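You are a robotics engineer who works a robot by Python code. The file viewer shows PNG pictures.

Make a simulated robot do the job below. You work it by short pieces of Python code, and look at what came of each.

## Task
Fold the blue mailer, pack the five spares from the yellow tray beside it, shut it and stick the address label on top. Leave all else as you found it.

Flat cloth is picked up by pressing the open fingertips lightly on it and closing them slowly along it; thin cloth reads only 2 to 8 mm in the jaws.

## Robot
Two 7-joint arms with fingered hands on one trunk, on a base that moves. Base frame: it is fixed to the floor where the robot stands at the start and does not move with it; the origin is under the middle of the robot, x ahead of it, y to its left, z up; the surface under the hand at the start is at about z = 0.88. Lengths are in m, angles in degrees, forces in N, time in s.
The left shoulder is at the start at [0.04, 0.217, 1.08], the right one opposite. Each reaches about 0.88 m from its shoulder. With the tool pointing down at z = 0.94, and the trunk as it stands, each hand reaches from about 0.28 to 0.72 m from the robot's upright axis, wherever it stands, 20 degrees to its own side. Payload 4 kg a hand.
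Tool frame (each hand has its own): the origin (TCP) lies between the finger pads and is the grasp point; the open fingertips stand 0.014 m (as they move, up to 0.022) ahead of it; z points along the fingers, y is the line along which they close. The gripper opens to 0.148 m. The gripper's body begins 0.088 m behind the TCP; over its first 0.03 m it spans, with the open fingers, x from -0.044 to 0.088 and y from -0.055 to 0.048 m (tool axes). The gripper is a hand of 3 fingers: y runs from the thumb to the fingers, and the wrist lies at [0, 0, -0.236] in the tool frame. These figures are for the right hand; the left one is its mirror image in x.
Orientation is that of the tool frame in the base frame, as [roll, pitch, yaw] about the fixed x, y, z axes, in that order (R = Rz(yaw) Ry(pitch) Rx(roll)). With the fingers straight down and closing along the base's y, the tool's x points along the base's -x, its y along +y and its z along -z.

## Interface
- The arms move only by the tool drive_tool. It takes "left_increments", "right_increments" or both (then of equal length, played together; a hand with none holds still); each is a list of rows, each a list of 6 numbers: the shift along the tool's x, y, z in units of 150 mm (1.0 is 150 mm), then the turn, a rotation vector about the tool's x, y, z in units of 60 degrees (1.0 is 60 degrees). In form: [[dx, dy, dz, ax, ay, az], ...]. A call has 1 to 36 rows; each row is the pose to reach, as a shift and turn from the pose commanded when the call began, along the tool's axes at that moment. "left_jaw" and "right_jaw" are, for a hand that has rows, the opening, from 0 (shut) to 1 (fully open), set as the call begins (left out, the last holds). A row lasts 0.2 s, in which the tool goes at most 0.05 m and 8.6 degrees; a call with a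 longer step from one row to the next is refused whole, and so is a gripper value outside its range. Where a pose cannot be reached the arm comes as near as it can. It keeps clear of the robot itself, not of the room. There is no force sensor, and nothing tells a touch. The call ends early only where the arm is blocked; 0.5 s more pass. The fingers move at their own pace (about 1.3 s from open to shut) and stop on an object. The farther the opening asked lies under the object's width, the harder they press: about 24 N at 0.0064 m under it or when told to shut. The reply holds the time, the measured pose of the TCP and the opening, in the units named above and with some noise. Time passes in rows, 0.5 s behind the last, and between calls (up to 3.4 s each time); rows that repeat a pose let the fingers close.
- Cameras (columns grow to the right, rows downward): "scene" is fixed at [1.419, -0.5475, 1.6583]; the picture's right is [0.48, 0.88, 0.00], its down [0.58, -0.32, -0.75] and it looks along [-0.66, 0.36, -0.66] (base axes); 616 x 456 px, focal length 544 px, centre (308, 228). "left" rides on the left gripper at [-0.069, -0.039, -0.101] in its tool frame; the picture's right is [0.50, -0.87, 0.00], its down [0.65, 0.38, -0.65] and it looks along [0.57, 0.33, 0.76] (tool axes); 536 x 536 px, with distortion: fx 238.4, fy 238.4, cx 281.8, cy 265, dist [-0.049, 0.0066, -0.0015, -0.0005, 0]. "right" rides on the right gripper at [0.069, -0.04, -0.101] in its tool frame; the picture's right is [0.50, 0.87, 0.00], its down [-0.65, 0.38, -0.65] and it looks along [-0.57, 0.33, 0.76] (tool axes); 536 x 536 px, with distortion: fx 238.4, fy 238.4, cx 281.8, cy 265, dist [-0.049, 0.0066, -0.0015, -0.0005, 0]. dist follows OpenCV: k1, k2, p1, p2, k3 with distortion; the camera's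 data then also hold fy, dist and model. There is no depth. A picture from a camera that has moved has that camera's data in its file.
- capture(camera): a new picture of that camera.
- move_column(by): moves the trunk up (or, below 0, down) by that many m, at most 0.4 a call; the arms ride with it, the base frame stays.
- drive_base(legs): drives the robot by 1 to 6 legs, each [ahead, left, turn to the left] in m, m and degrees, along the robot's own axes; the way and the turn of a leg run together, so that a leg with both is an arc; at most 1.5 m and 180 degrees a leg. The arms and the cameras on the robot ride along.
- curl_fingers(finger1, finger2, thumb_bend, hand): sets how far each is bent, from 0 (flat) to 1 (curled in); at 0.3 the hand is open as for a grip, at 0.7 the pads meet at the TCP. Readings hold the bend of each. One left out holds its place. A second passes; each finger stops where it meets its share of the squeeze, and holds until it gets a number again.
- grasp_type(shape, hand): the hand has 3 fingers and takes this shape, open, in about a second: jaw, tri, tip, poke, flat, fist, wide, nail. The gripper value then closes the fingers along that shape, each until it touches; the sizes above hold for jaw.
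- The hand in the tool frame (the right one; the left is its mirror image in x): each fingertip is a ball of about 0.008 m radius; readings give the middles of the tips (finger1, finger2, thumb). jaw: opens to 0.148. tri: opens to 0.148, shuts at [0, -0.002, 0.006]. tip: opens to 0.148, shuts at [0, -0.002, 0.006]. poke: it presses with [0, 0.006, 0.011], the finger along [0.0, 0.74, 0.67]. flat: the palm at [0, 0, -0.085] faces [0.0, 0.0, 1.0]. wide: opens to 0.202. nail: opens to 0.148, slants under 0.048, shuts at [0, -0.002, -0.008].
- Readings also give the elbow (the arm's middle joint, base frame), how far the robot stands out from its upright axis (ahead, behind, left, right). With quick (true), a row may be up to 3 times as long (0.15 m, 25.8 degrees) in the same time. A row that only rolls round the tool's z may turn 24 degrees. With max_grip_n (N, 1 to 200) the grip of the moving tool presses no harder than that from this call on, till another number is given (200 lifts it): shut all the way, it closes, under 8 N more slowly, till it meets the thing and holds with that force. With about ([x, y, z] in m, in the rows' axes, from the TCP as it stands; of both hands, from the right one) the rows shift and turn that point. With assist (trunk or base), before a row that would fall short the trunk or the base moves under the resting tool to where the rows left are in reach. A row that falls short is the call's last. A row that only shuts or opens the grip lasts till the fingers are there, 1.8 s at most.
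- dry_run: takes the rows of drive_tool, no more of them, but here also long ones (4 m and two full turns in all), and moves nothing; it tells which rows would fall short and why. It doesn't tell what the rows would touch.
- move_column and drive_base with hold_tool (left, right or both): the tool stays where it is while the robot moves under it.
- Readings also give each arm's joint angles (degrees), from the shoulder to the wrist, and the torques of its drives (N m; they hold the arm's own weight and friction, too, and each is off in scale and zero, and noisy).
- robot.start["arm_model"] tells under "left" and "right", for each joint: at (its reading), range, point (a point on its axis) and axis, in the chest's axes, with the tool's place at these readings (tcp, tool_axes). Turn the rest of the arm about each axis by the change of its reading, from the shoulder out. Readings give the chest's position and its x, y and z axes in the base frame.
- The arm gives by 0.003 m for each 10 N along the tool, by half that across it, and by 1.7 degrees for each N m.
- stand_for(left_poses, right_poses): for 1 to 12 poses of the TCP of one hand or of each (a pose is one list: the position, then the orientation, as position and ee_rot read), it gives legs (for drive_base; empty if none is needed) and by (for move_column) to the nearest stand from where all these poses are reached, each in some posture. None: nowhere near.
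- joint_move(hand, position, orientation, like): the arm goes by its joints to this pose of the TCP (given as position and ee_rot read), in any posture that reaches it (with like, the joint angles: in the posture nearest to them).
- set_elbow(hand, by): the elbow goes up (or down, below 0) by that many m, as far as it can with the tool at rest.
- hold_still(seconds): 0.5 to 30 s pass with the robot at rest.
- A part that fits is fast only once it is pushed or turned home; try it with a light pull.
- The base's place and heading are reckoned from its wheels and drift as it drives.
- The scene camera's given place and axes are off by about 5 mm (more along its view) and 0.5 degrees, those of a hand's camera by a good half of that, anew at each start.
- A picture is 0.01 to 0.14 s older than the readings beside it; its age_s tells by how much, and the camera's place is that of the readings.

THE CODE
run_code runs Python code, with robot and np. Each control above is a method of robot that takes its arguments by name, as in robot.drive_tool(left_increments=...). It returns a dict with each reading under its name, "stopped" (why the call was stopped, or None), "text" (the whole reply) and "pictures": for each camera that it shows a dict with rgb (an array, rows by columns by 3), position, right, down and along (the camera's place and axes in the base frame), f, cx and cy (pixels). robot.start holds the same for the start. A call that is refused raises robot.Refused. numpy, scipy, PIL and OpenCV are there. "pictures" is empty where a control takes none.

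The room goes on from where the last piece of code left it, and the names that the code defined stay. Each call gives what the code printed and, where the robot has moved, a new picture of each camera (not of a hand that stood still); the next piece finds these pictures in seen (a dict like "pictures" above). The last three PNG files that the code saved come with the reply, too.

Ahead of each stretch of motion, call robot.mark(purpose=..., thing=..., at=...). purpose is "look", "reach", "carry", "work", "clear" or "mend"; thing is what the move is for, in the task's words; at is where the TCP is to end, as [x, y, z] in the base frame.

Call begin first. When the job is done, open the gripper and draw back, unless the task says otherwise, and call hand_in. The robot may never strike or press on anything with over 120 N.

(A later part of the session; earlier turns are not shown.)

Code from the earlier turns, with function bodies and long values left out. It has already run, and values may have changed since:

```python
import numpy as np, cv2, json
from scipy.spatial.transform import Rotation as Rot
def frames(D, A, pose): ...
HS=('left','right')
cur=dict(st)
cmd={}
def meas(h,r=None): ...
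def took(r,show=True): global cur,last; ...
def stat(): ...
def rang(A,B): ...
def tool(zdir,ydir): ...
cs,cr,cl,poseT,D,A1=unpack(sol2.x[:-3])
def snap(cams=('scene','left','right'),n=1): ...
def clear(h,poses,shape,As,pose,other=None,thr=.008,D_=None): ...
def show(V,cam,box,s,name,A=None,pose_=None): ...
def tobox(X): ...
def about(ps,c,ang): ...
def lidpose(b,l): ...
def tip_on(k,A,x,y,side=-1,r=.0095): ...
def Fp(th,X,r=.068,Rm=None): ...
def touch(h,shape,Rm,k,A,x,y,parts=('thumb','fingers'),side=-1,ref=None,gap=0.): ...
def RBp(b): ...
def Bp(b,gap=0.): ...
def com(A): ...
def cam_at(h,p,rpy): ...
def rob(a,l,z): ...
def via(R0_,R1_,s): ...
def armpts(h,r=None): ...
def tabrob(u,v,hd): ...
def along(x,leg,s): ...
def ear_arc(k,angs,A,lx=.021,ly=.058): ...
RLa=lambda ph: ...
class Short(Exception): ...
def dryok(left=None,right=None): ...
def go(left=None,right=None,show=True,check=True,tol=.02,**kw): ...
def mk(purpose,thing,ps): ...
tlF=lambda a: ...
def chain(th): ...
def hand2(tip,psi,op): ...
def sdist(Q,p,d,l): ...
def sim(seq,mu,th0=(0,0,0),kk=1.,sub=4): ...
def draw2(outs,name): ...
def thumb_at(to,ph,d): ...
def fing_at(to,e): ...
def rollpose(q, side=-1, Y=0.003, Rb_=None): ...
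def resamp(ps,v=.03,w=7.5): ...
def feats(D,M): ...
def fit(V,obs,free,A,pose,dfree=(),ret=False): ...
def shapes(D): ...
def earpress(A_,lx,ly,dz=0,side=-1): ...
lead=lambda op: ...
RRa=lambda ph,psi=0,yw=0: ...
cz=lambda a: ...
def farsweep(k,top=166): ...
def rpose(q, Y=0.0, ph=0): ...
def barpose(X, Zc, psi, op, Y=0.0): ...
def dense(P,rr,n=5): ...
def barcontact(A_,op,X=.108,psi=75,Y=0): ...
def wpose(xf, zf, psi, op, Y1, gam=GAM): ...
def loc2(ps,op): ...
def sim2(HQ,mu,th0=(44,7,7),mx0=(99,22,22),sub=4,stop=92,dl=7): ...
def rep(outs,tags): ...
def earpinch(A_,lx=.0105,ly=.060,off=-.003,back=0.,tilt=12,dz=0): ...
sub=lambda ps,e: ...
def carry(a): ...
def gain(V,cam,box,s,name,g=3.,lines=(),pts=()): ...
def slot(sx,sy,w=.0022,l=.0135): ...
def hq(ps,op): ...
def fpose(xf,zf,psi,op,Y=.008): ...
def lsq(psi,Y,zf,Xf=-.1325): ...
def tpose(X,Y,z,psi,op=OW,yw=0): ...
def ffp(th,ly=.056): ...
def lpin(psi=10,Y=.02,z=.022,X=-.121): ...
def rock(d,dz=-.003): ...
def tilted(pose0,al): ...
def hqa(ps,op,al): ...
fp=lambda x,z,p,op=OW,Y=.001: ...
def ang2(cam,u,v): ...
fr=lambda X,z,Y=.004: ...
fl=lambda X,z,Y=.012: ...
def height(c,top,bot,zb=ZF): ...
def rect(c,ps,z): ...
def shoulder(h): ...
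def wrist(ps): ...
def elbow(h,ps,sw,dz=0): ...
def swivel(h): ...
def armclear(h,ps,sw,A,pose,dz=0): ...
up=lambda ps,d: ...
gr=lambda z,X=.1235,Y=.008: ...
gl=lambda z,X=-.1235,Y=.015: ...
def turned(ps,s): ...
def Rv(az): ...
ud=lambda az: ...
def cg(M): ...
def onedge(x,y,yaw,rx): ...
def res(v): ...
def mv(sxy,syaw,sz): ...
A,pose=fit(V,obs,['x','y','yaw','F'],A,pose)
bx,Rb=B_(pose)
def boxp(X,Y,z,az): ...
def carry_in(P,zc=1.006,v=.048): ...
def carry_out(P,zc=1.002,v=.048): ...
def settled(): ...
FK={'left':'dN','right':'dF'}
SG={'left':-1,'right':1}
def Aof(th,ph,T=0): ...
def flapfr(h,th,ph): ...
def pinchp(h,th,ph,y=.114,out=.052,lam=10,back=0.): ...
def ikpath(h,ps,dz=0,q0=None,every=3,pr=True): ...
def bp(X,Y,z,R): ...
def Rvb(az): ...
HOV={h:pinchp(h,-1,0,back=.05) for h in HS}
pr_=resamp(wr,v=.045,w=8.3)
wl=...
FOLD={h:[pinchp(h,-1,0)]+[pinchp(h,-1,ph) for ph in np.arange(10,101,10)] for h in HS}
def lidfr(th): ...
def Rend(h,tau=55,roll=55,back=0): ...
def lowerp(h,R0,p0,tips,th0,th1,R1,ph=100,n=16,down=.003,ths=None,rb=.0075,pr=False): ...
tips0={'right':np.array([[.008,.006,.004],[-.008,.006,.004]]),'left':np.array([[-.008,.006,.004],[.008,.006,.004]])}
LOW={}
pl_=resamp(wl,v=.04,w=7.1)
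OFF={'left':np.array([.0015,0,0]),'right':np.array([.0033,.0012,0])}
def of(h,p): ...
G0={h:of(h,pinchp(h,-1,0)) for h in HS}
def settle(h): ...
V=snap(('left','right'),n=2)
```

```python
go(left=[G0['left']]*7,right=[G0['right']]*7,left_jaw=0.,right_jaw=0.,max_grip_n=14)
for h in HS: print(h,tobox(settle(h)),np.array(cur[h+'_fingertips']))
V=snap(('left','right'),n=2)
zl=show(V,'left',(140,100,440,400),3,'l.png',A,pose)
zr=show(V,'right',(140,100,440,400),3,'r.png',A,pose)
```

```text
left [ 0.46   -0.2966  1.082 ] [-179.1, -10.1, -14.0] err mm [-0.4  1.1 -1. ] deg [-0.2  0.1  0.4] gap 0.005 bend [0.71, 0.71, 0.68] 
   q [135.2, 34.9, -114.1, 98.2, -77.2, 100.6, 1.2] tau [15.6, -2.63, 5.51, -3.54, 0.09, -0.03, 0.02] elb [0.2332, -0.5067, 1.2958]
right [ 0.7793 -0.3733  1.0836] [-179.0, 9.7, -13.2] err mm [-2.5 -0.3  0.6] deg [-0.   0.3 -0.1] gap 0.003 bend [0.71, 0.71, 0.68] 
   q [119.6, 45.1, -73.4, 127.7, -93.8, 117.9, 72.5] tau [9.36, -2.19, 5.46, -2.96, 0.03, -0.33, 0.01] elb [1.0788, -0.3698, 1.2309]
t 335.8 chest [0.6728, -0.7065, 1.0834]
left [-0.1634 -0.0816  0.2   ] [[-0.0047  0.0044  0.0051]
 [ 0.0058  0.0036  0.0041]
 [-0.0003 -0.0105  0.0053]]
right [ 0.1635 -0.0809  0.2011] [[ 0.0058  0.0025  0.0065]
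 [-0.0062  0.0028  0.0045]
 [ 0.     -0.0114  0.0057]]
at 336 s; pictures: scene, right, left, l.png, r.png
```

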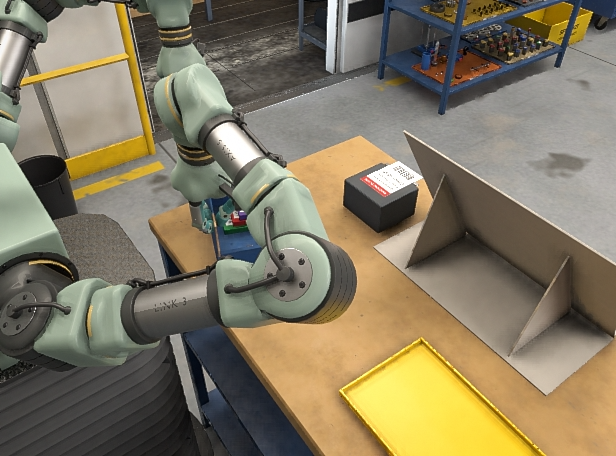

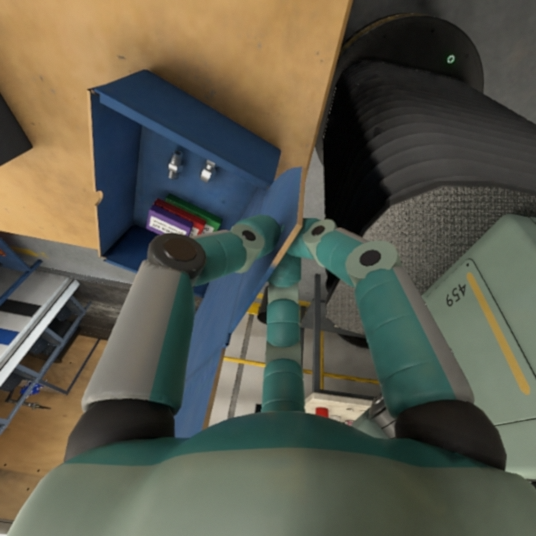

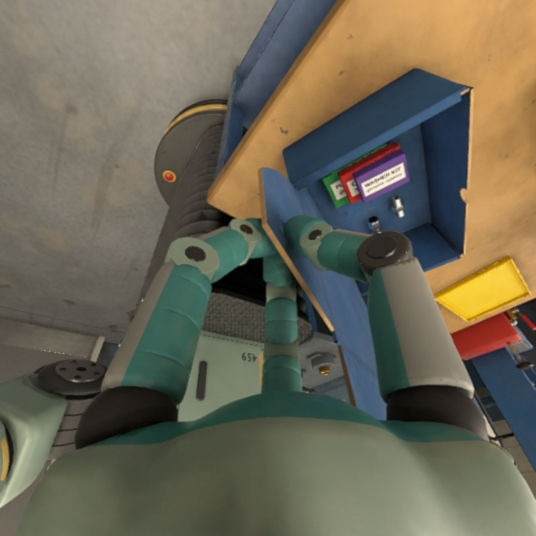

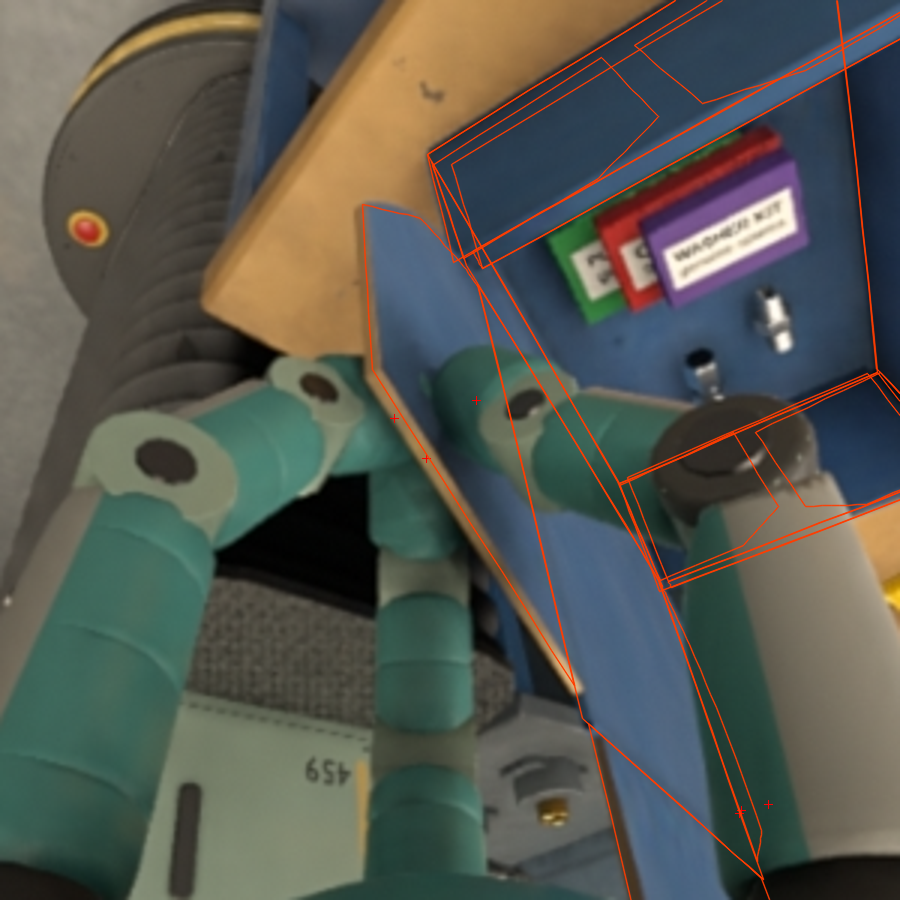

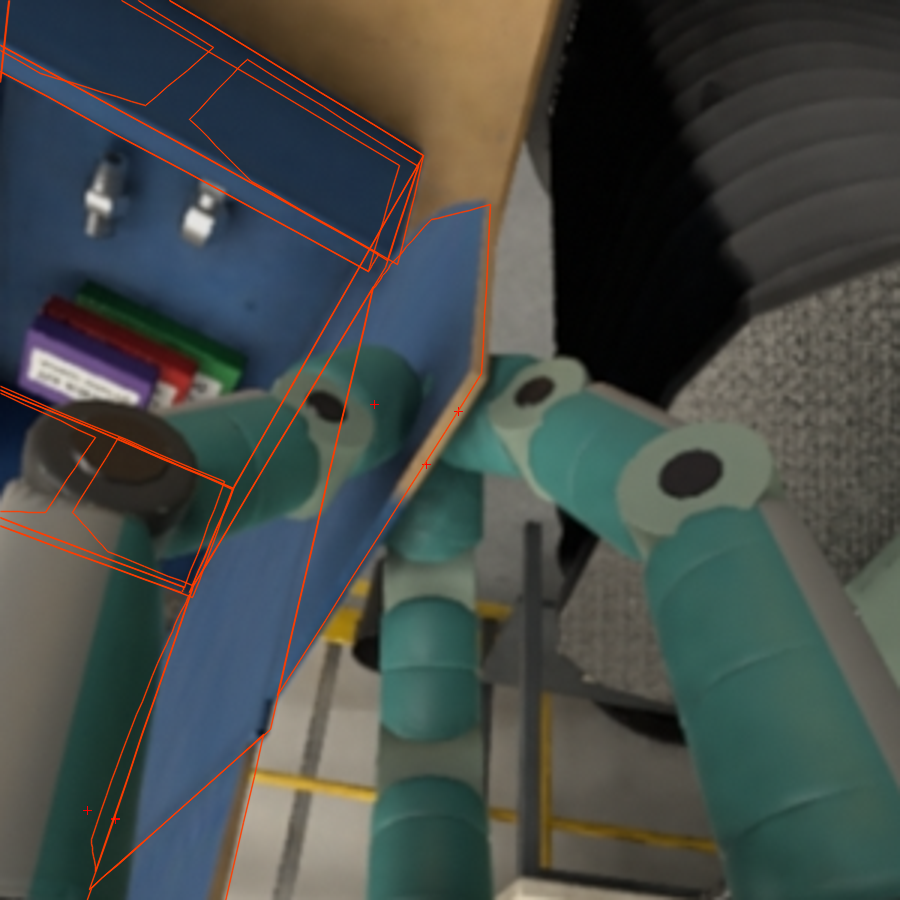

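```python
def foldp(h,ph):
    p=of(h,pinchp(h,-1.5,ph));k=min(1,ph/15)
    return (p[0]+Rb@np.array([-SG[h]*.0012*k,0,-.001*k]),p[1])
phs=np.r_[4,np.arange(10,96,6.5),99]
mk('work','fold in the dust flaps of the mailer lid',foldp('right',99))
go(left=[foldp('left',p) for p in phs],right=[foldp('right',p) for p in phs])
for h in HS: print(h,tobox(settle(h)),tobox(pinchp(h,-1.5,99)[0]),np.array(cur[h+'_fingertips']))
V=snap(n=2);A1=Aof(-1.5,100)
zl=show(V,'left',(0,0,536,536),2,'l.png',A1,pose)
zr=show(V,'right',(0,0,536,536),2,'r.png',A1,pose)
```

```text
left [ 0.5287 -0.256   1.0836] [179.8, -8.7, -112.8] err mm [-1.5  1.8  0.2] deg [-0.   0.2  0.4] gap 0.0042 bend [0.71, 0.71, 0.68] 
   q [130.6, 13.2, -113.6, 78.7, -85.4, 117.7, -104.8] tau [17.7, 0.65, 5.21, -3.61, 0.36, 0.33, 0.07] elb [0.355, -0.4355, 1.3118]
right [ 0.7341 -0.3056  1.0838] [179.7, 8.3, 85.7] err mm [-3.5  0.2  0.4] deg [-0.1  0.2 -0.2] gap 0.0029 bend [0.71, 0.71, 0.68] 
   q [121.5, 31.2, -89.7, 102.2, -95.9, 125.7, -46.2] tau [11.51, -0.97, 6.78, -2.49, 0.0, -0.64, 0.0] elb [1.0007, -0.3395, 1.2532]
t 339.6 chest [0.6725, -0.7066, 1.0834]
left [-0.1054 -0.0258  0.2011] [-0.1069 -0.0276  0.2018] [[-0.0047  0.0044  0.0051]
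 [ 0.0062  0.0048  0.0048]
 [-0.0005 -0.0091  0.0048]]
right [ 0.1065 -0.0263  0.2002] [ 0.1069 -0.0276  0.2018] [[ 0.0052  0.003   0.0061]
 [-0.0055  0.0045  0.0048]
 [ 0.     -0.0098  0.0047]]
at 340 s; pictures: scene, right, left, l.png, r.png
```

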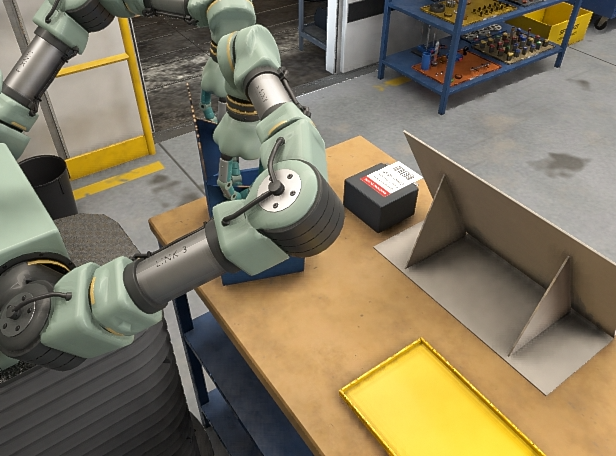

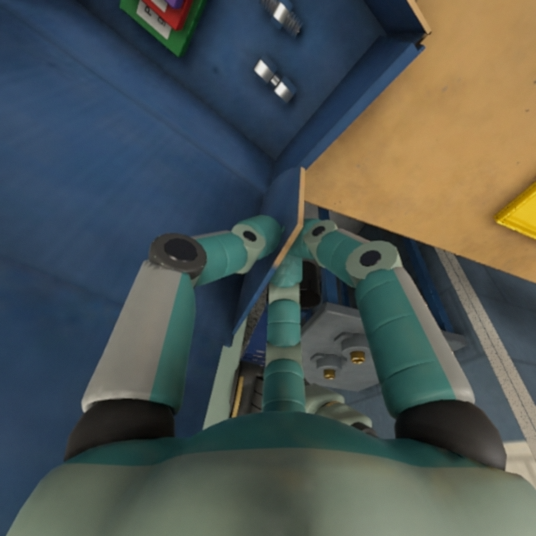

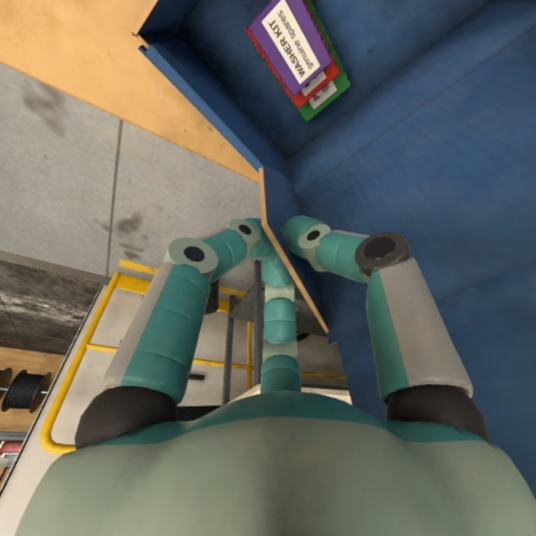

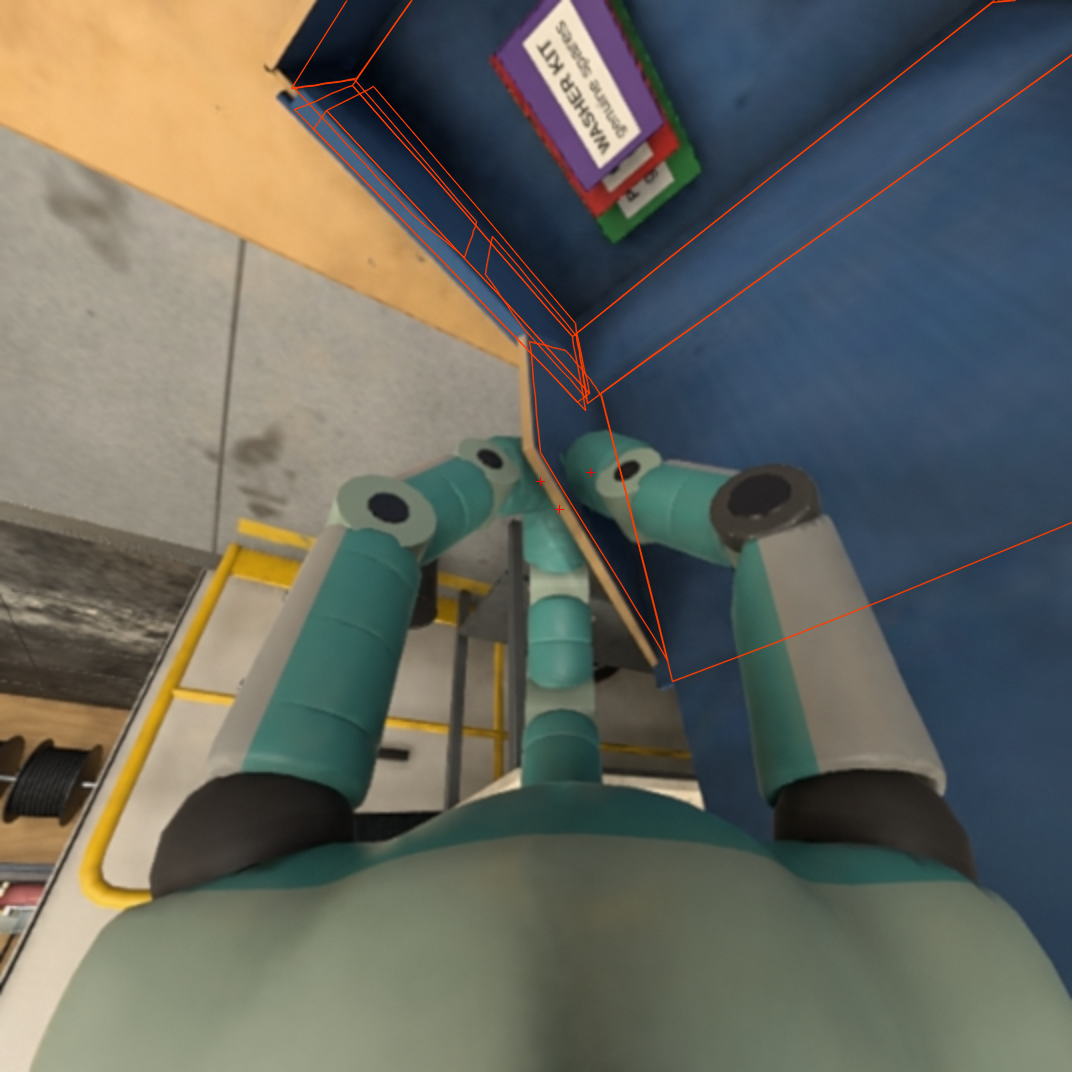

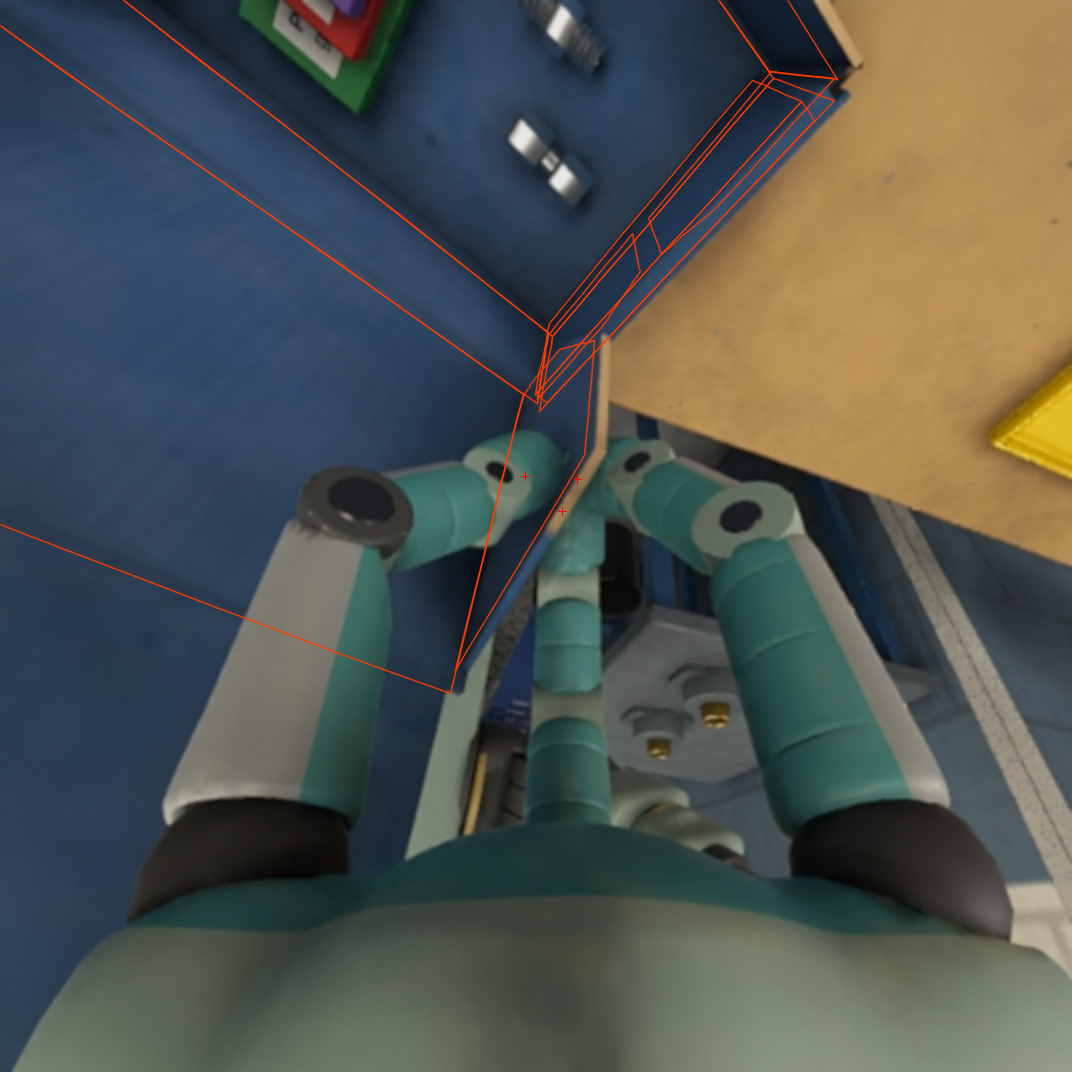

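```python
for h in HS: took(robot.curl_fingers(thumb_bend=.48,hand=h),False)
stat()
for h in HS: print(h,tobox(settle(h)),np.array(cur[h+'_fingertips']))
V=snap(('left','right'),n=2)
zl=show(V,'left',(140,100,440,400),3,'l.png',A1,pose)
zr=show(V,'right',(140,100,440,400),3,'r.png',A1,pose)
```

```text
left [ 0.5288 -0.2561  1.0837] [179.8, -8.8, -112.8] err mm [-1.4  1.7  0.3] deg [-0.   0.3  0.4] gap 0.0312 bend [0.73, 0.72, 0.48] 
   q [130.6, 13.2, -113.6, 78.8, -85.4, 117.7, -104.7] tau [17.82, 1.88, 5.82, -3.71, 0.38, 0.13, 0.1] elb [0.3566, -0.4338, 1.3087]
right [ 0.7343 -0.3054  1.0834] [179.6, 8.3, 85.5] err mm [-3.3  0.4 -0. ] deg [-0.2  0.2  0. ] gap 0.0262 bend [0.73, 0.72, 0.51] 
   q [121.5, 31.3, -89.7, 102.2, -95.9, 125.6, -46.0] tau [12.16, -1.15, 6.7, -2.87, 0.26, -0.44, -0.02] elb [1.0007, -0.3395, 1.2532]
t 342.4 chest [0.6727, -0.7065, 1.0834]
left [-0.1055 -0.0259  0.2013] [[-0.0045 -0.0029  0.0035]
 [ 0.0062 -0.0023  0.0038]
 [ 0.0002 -0.0484  0.0064]]
right [ 0.1068 -0.0262  0.2   ] [[ 0.0037 -0.0034  0.0042]
 [-0.0056 -0.0034  0.0043]
 [-0.0002 -0.0434  0.0056]]
at 342 s; pictures: scene, right, left, l.png, r.png
```

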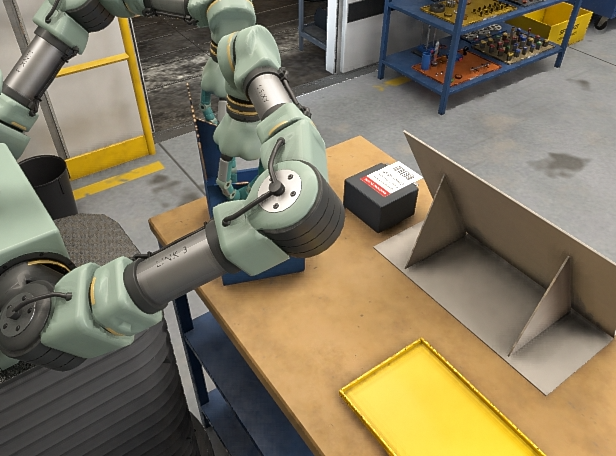

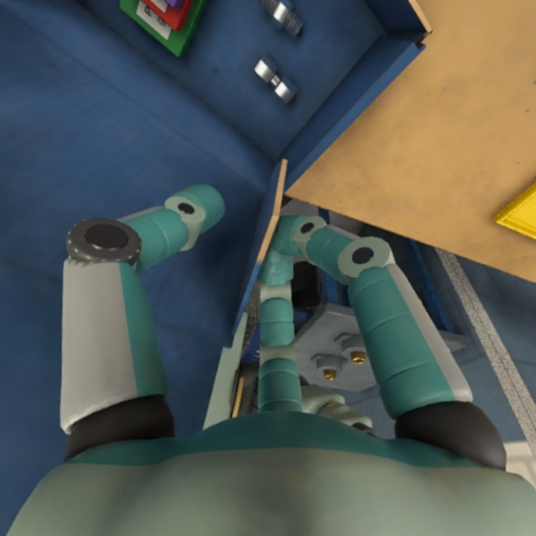

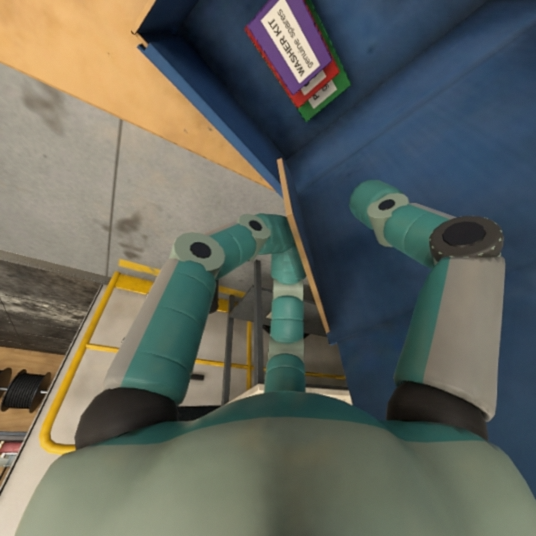

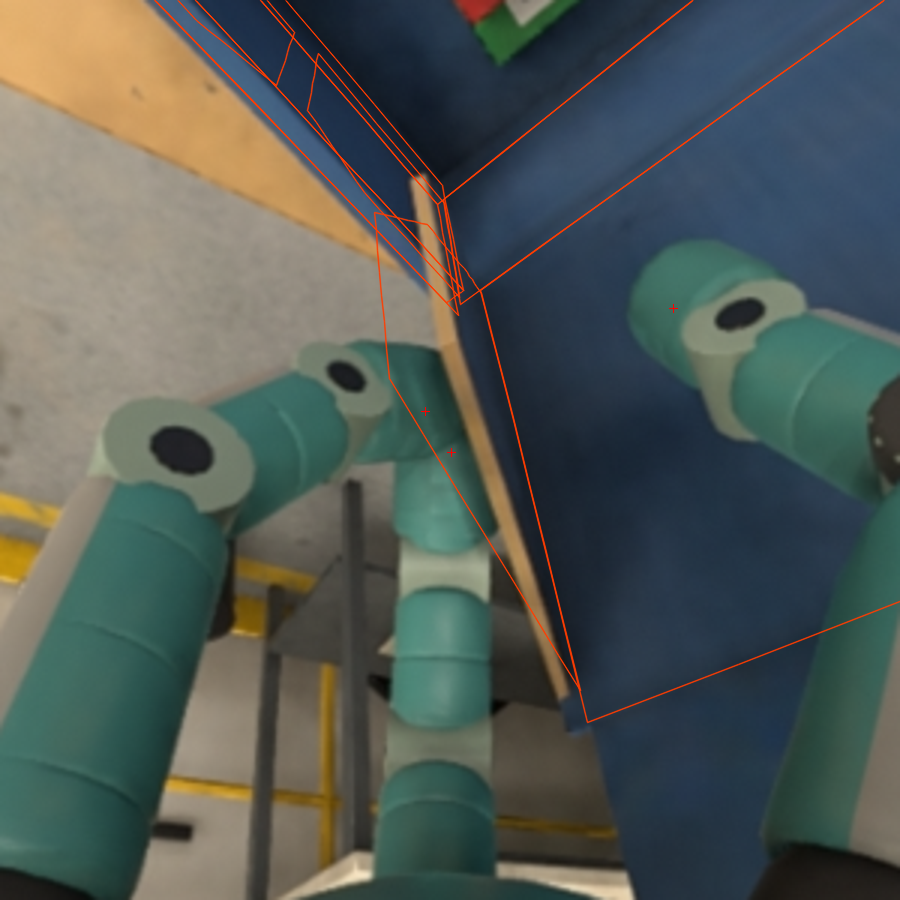

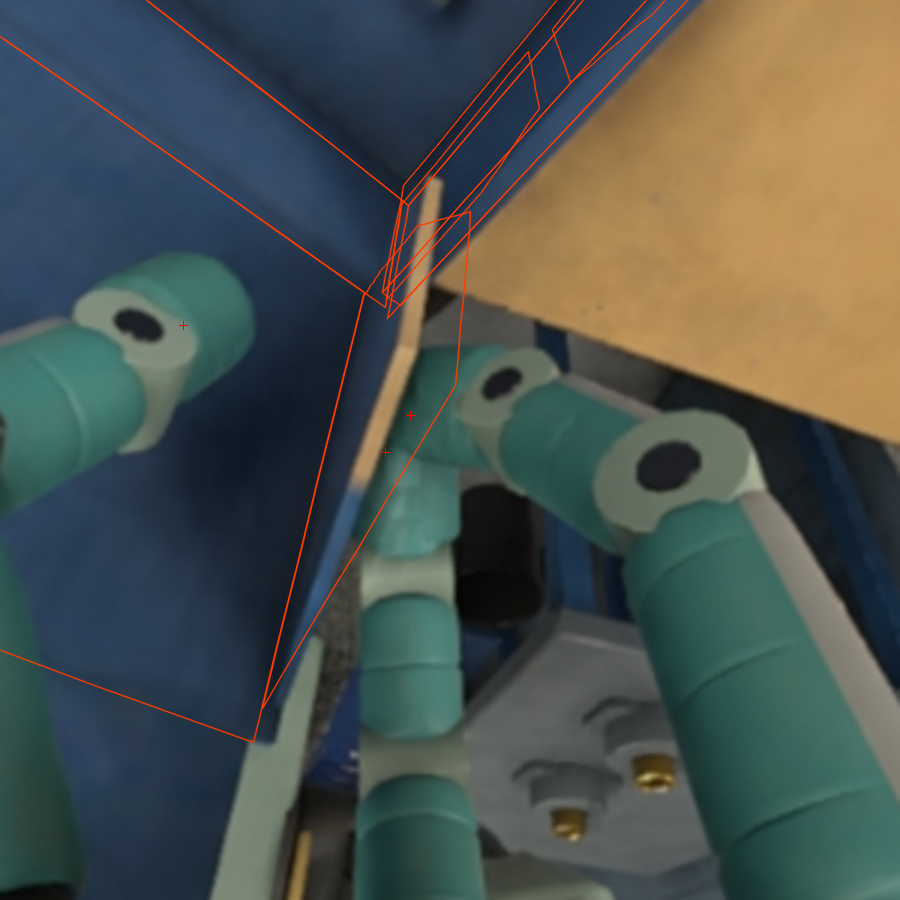

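```python
A2,_=fit(V,{'left':{'dN4m':zl(447,346),'dN3m':zl(418,177),'dN5m':zl(566,696)},'right':{'dF4m':zr(408,348),'dF3m':zr(434,180)}},['dN','dF','L'],Aof(-1.5,108),pose)
TH0=A2['L']+A['B']-90
ST={h:(settle(h),meas(h)[1]) for h in HS};TP={h:np.array(cur[h+'_fingertips']) for h in HS}
for h in HS:
    o,ey,eo,ei=flapfr(h,TH0,A2[FK[h]]);print(h,((ST[h][0]+TP[h]@ST[h][1].T-o)@np.stack([ey,eo,ei],1)).round(4),(cmd[h][0]-ST[h][0]).round(4))
```

```text
fit {'dN': (110.0, 0.7), 'dF': (108.5, 0.7), 'L': (-2.6, 0.3)} rms 0.55 table [0.1848 0.1544 0.8826]
left [[ 0.114   0.0556 -0.01  ]
 [ 0.1155  0.0451 -0.0086]
 [ 0.1119  0.059   0.0357]] [ 0.0009 -0.0016 -0.0005]
right [[ 0.1122  0.0545 -0.009 ]
 [ 0.1136  0.0454 -0.0075]
 [ 0.1112  0.057   0.0311]] [0.0019 0.     0.0008]
at 342 s; pictures: none, as the robot has not moved
```

```python
def lower2(h,p0,R0,tips,th0,ph0,th1,ph1,R1,n=16,down=.003,pw=1.3,nph=4,depth=-.0085,pr=True):
    def Bm(th,ph):
        o,ey,eo,ei=flapfr(h,th,ph);return o,np.stack([ey,eo,ei],1)
    L0=lidfr(th0)[:3,:3];L1=lidfr(th1)[:3,:3];Ra=L0.T@R0;Rb_=L1.T@R1
    o,B0=Bm(th0,ph0);C=(p0+tips@R0.T-o)@B0;k=np.argmax(C[:,2]);c=C[k].copy();d0=c[2];out=[];Rp=R0;Bp_=B0
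    for i in range(1,n+1):
        s=i/n;th=th0+(th1-th0)*s**pw;u=min(1,i/nph);ph=ph0+(ph1-ph0)*u
        R=lidfr(th)[:3,:3]@via(Ra,Rb_,s);o,B=Bm(th,ph)
        Rrel=R@(B@Bp_.T@Rp).T                       # hand's turn relative to the flap, world axes
        w=Rot.from_matrix(Rrel).as_rotvec();c=c+B.T@np.cross(w,-.007*B[:,2]);c[0]-=down/n
        T=tips@R.T@B;k2=np.argmax(T[:,2])
        if k2!=k: c=c+T[k2]-T[k];k=k2
        c[2]=d0+(depth-d0)*u;Rp=R;Bp_=B
        out.append((o+B@c-R@tips[k],R,th,ph))
        if pr and (i%4==0): print(h,i,'th',round(th,1),'ball',k,c.round(4),'tcp',tobox(out[-1][0]))
    return out
LOW={}
for h in HS:
    o=lower2(h,ST[h][0],cmd[h][1],TP[h][:2],TH0,A2[FK[h]],47,97,Rend(h,58,50,5),n=16)
    off0=cmd[h][0]-ST[h][0];off1=OFF[h]+Rb@np.array([-SG[h]*.001,0,0])
    LOW[h]=[(q[0]+off0+(off1-off0)*min(1,(i+1)/8),q[1]) for i,q in enumerate(o)]
    THS=[q[2] for q in o]
    print(dryok(*((LOW[h],None) if h=='left' else (None,LOW[h])))[0])
    clear(h,[q[:2] for q in o],.5,[Aof(q[2],q[3]) for q in o],pose)
print(np.round(THS,1))
```

```text
left 4 th 7.3 ball 1 [ 0.1127  0.0457 -0.0085] tcp [-0.1176 -0.0102  0.1904]
left 8 th 18.8 ball 1 [ 0.1099  0.0446 -0.0085] tcp [-0.1194  0.007   0.1722]
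left 12 th 32.2 ball 1 [ 0.1071  0.0435 -0.0085] tcp [-0.1208  0.0216  0.1479]
left 16 th 47.0 ball 1 [ 0.1042  0.0425 -0.0085] tcp [-0.1216  0.0304  0.1189]
True
   left ('fingers', 'dN') min -9.5 mm at 13 rows 7 - 15
   left ('fingers', 'L') min -4.3 mm at 15 rows 9 - 15
   left ('fingers', 'oN') min 4.6 mm at 15 rows 14 - 15
   left ('fingers', 'sN') min 7.8 mm at 14 rows 14 - 14
   left ('thumb', 'dN') min 7.6 mm at 15 rows 15 - 15
   left ('fingers', 'FN') min 7.9 mm at 15 rows 15 - 15
right 4 th 7.3 ball 1 [ 0.1108  0.0457 -0.0085] tcp [ 0.1188 -0.0109  0.1888]
right 8 th 18.8 ball 1 [ 0.108   0.0446 -0.0085] tcp [0.1205 0.0057 0.1704]
right 12 th 32.2 ball 1 [ 0.1052  0.0436 -0.0085] tcp [0.1216 0.0196 0.1462]
right 16 th 47.0 ball 1 [ 0.1023  0.0425 -0.0085] tcp [0.122  0.0278 0.1175]
True
   right ('fingers', 'dF') min -9.5 mm at 13 rows 7 - 15
   right ('fingers', 'L') min -4.9 mm at 15 rows 9 - 15
   right ('thumb', 'dF') min 4.6 mm at 15 rows 12 - 15
   right ('fingers', 'oF') min 5.0 mm at 15 rows 14 - 15
[ 0.7  2.6  4.8  7.3  9.9 12.7 15.7 18.8 22.  25.3 28.7 32.2 35.8 39.4 43.2 47. ]
at 342 s; pictures: scene
```

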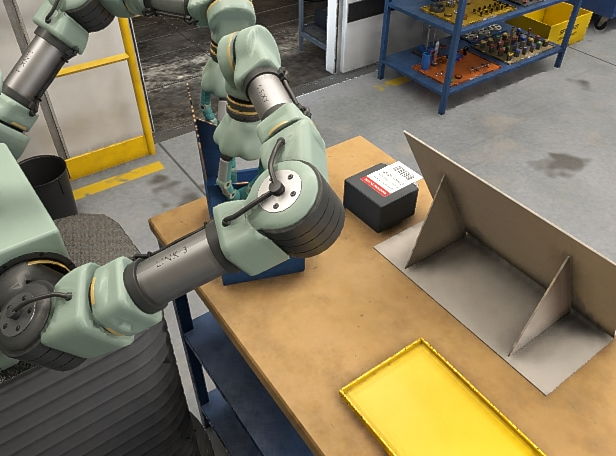

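```python
mk('work','lower the mailer lid with its dust flaps held in',LOW['right'][-1])
go(left=LOW['left'][:9],right=LOW['right'][:9])
V=snap(n=2);A1=Aof(22,97)
zl=show(V,'left',(0,0,536,536),2,'l.png',A1,pose)
zr=show(V,'right',(0,0,536,536),2,'r.png',A1,pose)
zs=show(V,'scene',(140,40,380,300),4,'s.png',A1,pose)
for h in HS: print(h,tobox(settle(h)),np.array(cur[h+'_fingertips']))
```

```text
left [ 0.5249 -0.2166  1.0504] [-143.9, -18.1, -93.7] err mm [-1.5  0.5  1.1] deg [-0.3  0.1  0.2] gap 0.0297 bend [0.73, 0.73, 0.48] 
   q [112.3, 25.4, -105.3, 66.2, -65.3, 109.9, -91.9] tau [19.88, -0.78, 5.19, -2.05, 0.69, 0.16, 0.05] elb [0.2734, -0.4097, 1.2076]
right [ 0.7561 -0.2728  1.0481] [-143.8, 18.0, 66.8] err mm [-3.9  0.1  0.7] deg [-0.2  0.  -0.3] gap 0.0288 bend [0.73, 0.72, 0.48] 
   q [96.6, 58.2, -68.6, 117.9, -87.7, 87.6, -13.8] tau [9.6, -0.36, 6.5, -0.42, 0.31, -0.78, 0.0] elb [1.1419, -0.3835, 1.1224]
t 345.7 chest [0.673, -0.7064, 1.0839]
left [-0.1186  0.0118  0.1671] [[-0.0043 -0.0048  0.0036]
 [ 0.005  -0.0038  0.002 ]
 [ 0.0002 -0.0484  0.0064]]
right [0.1209 0.0095 0.1642] [[ 0.0045 -0.0053  0.0037]
 [-0.0059 -0.004   0.0035]
 [ 0.0002 -0.0492  0.006 ]]
at 346 s; pictures: scene, right, left, l.png, r.png, s.png
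```

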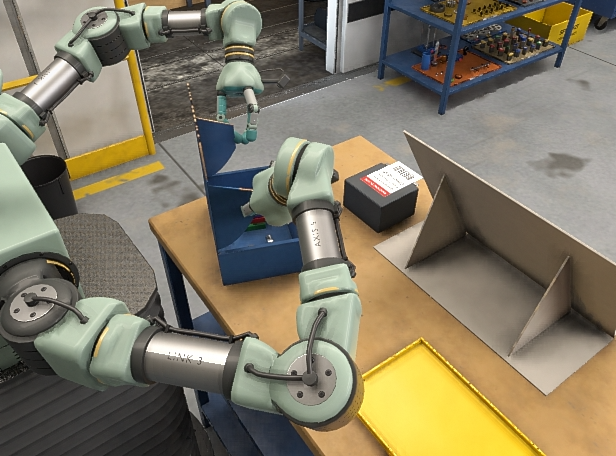

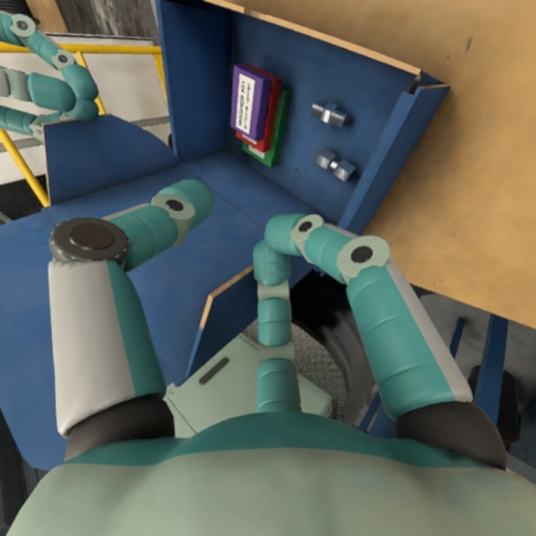

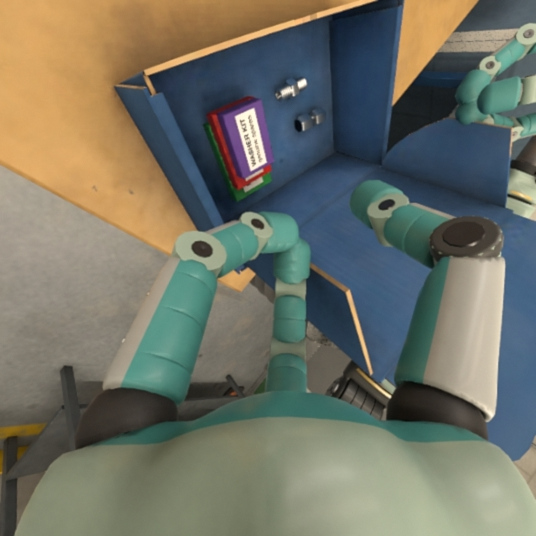

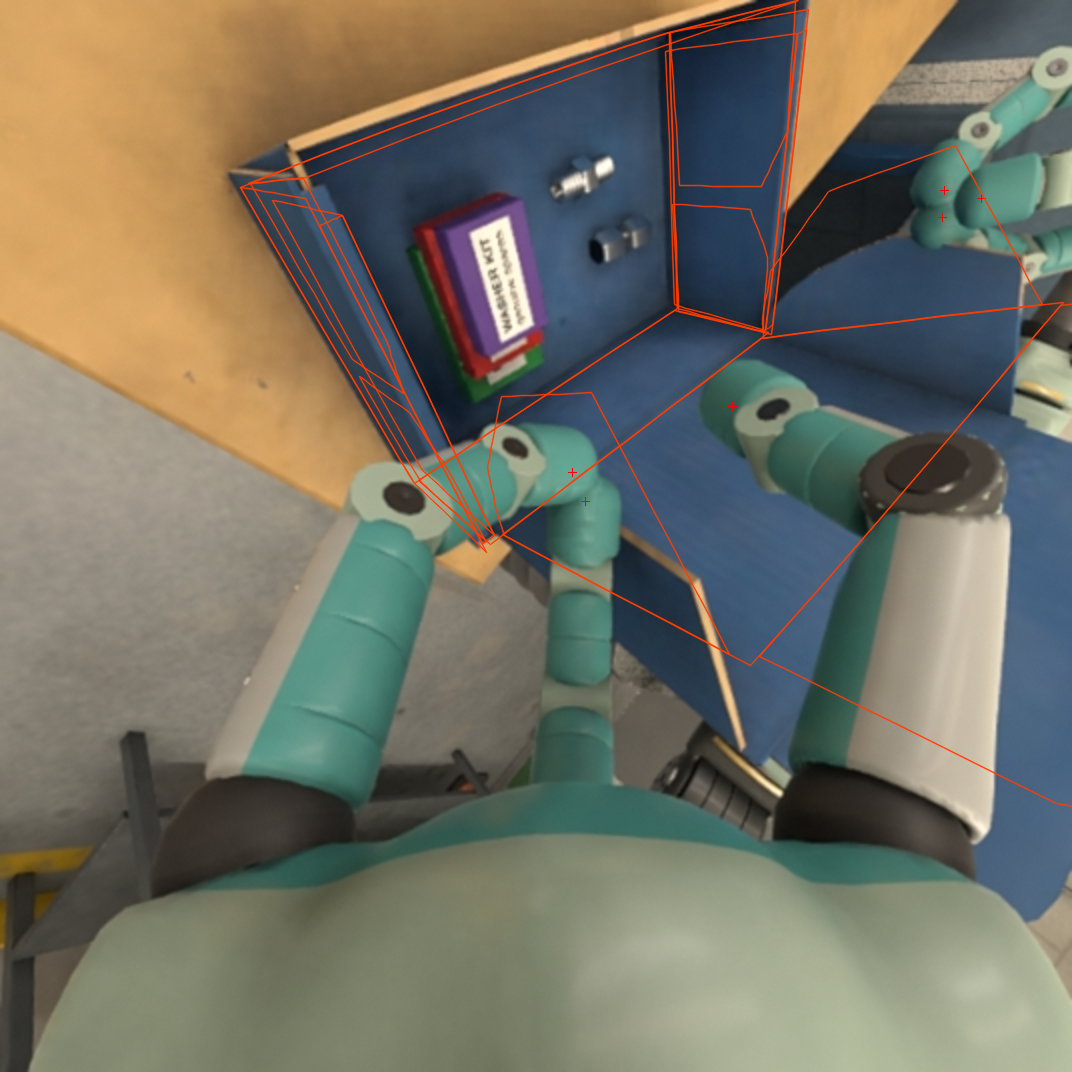

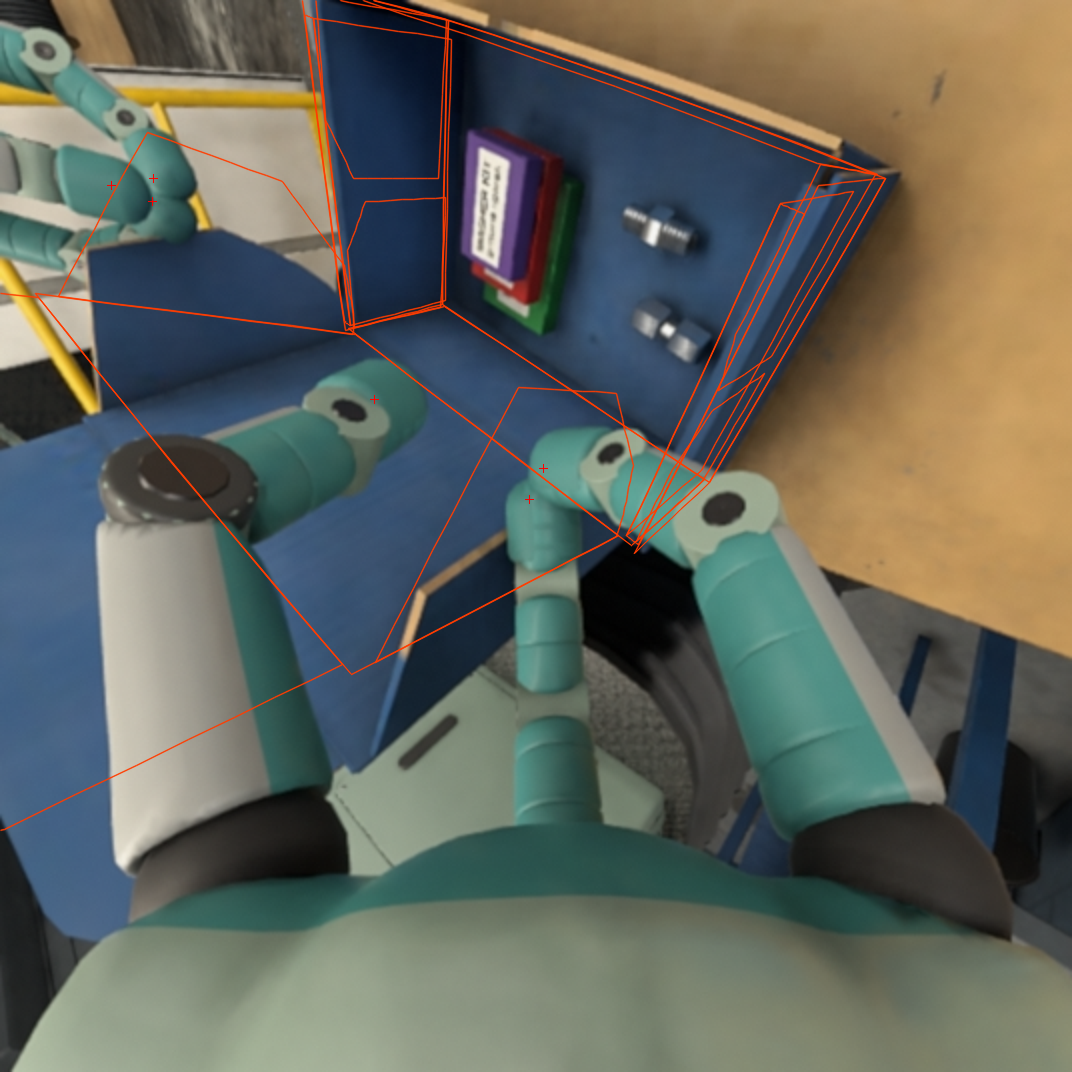

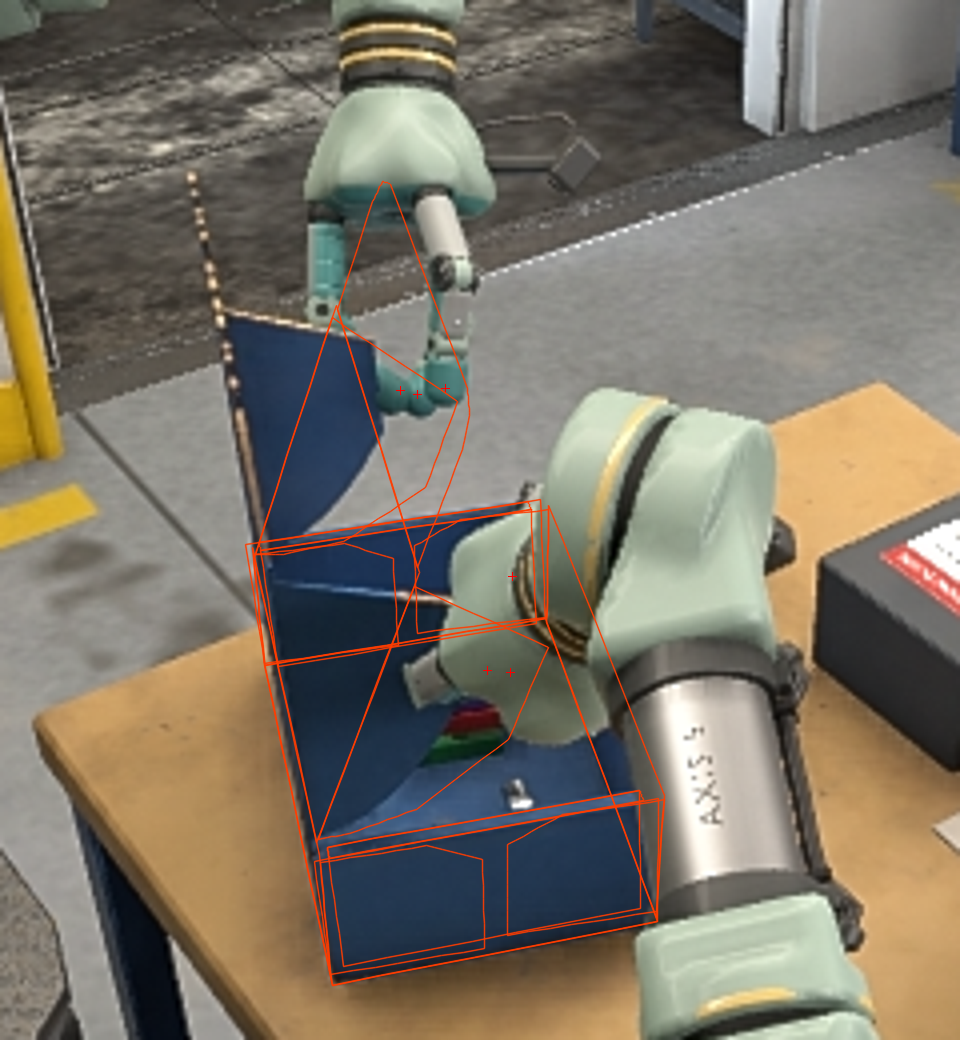

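```python
print(cur['time_s'])
V=snap(n=3)
obs={'left':{'dN4m':zl(697,581),'dN5m':zl(742,747),'dF4':zl(1020,256),'dF5':zl(1012,412)},
     'right':{'dF4m':zr(420,592),'dF5m':zr(374,752),'dN4':zr(90,252),'dN5':zr(97,410)},
     'scene':{'dN5m':zs(225,314),'dN4m':zs(373,341),'dF5m':zs(272,583)}}
A2,p2=fit(V,obs,['dN','dF','L'],Aof(0,105),pose)
TH0=A2['L']+A['B']-90;print(TH0)
ST={h:(settle(h),meas(h)[1]) for h in HS};TP={h:np.array(cur[h+'_fingertips']) for h in HS}
for h in HS:
    o,ey,eo,ei=flapfr(h,TH0,A2[FK[h]]);print(h,((ST[h][0]+TP[h]@ST[h][1].T-o)@np.stack([ey,eo,ei],1)).round(4),(cmd[h][0]-ST[h][0]).round(4))
zl=show(V,'left',(0,0,536,536),2,'l.png',A2,pose)
zr=show(V,'right',(0,0,536,536),2,'r.png',A2,pose)
zs=show(V,'scene',(140,40,380,300),4,'s.png',A2,pose)
```

```text
345.7
fit {'dN': (95.1, 1.1), 'dF': (91.1, 0.9), 'L': (-2.3, 0.2)} rms 1.19 table [0.1848 0.1544 0.8826]
-0.2530958835257593
left [[ 0.0828  0.0938 -0.0101]
 [ 0.0864  0.085  -0.0096]
 [ 0.1064  0.1062  0.0248]] [ 0.0011 -0.0007 -0.0005]
right [[ 0.08    0.0923 -0.0053]
 [ 0.0827  0.0822 -0.0045]
 [ 0.1042  0.1026  0.0302]] [0.0024 0.0015 0.0006]
at 346 s; pictures: l.png, r.png, s.png
```

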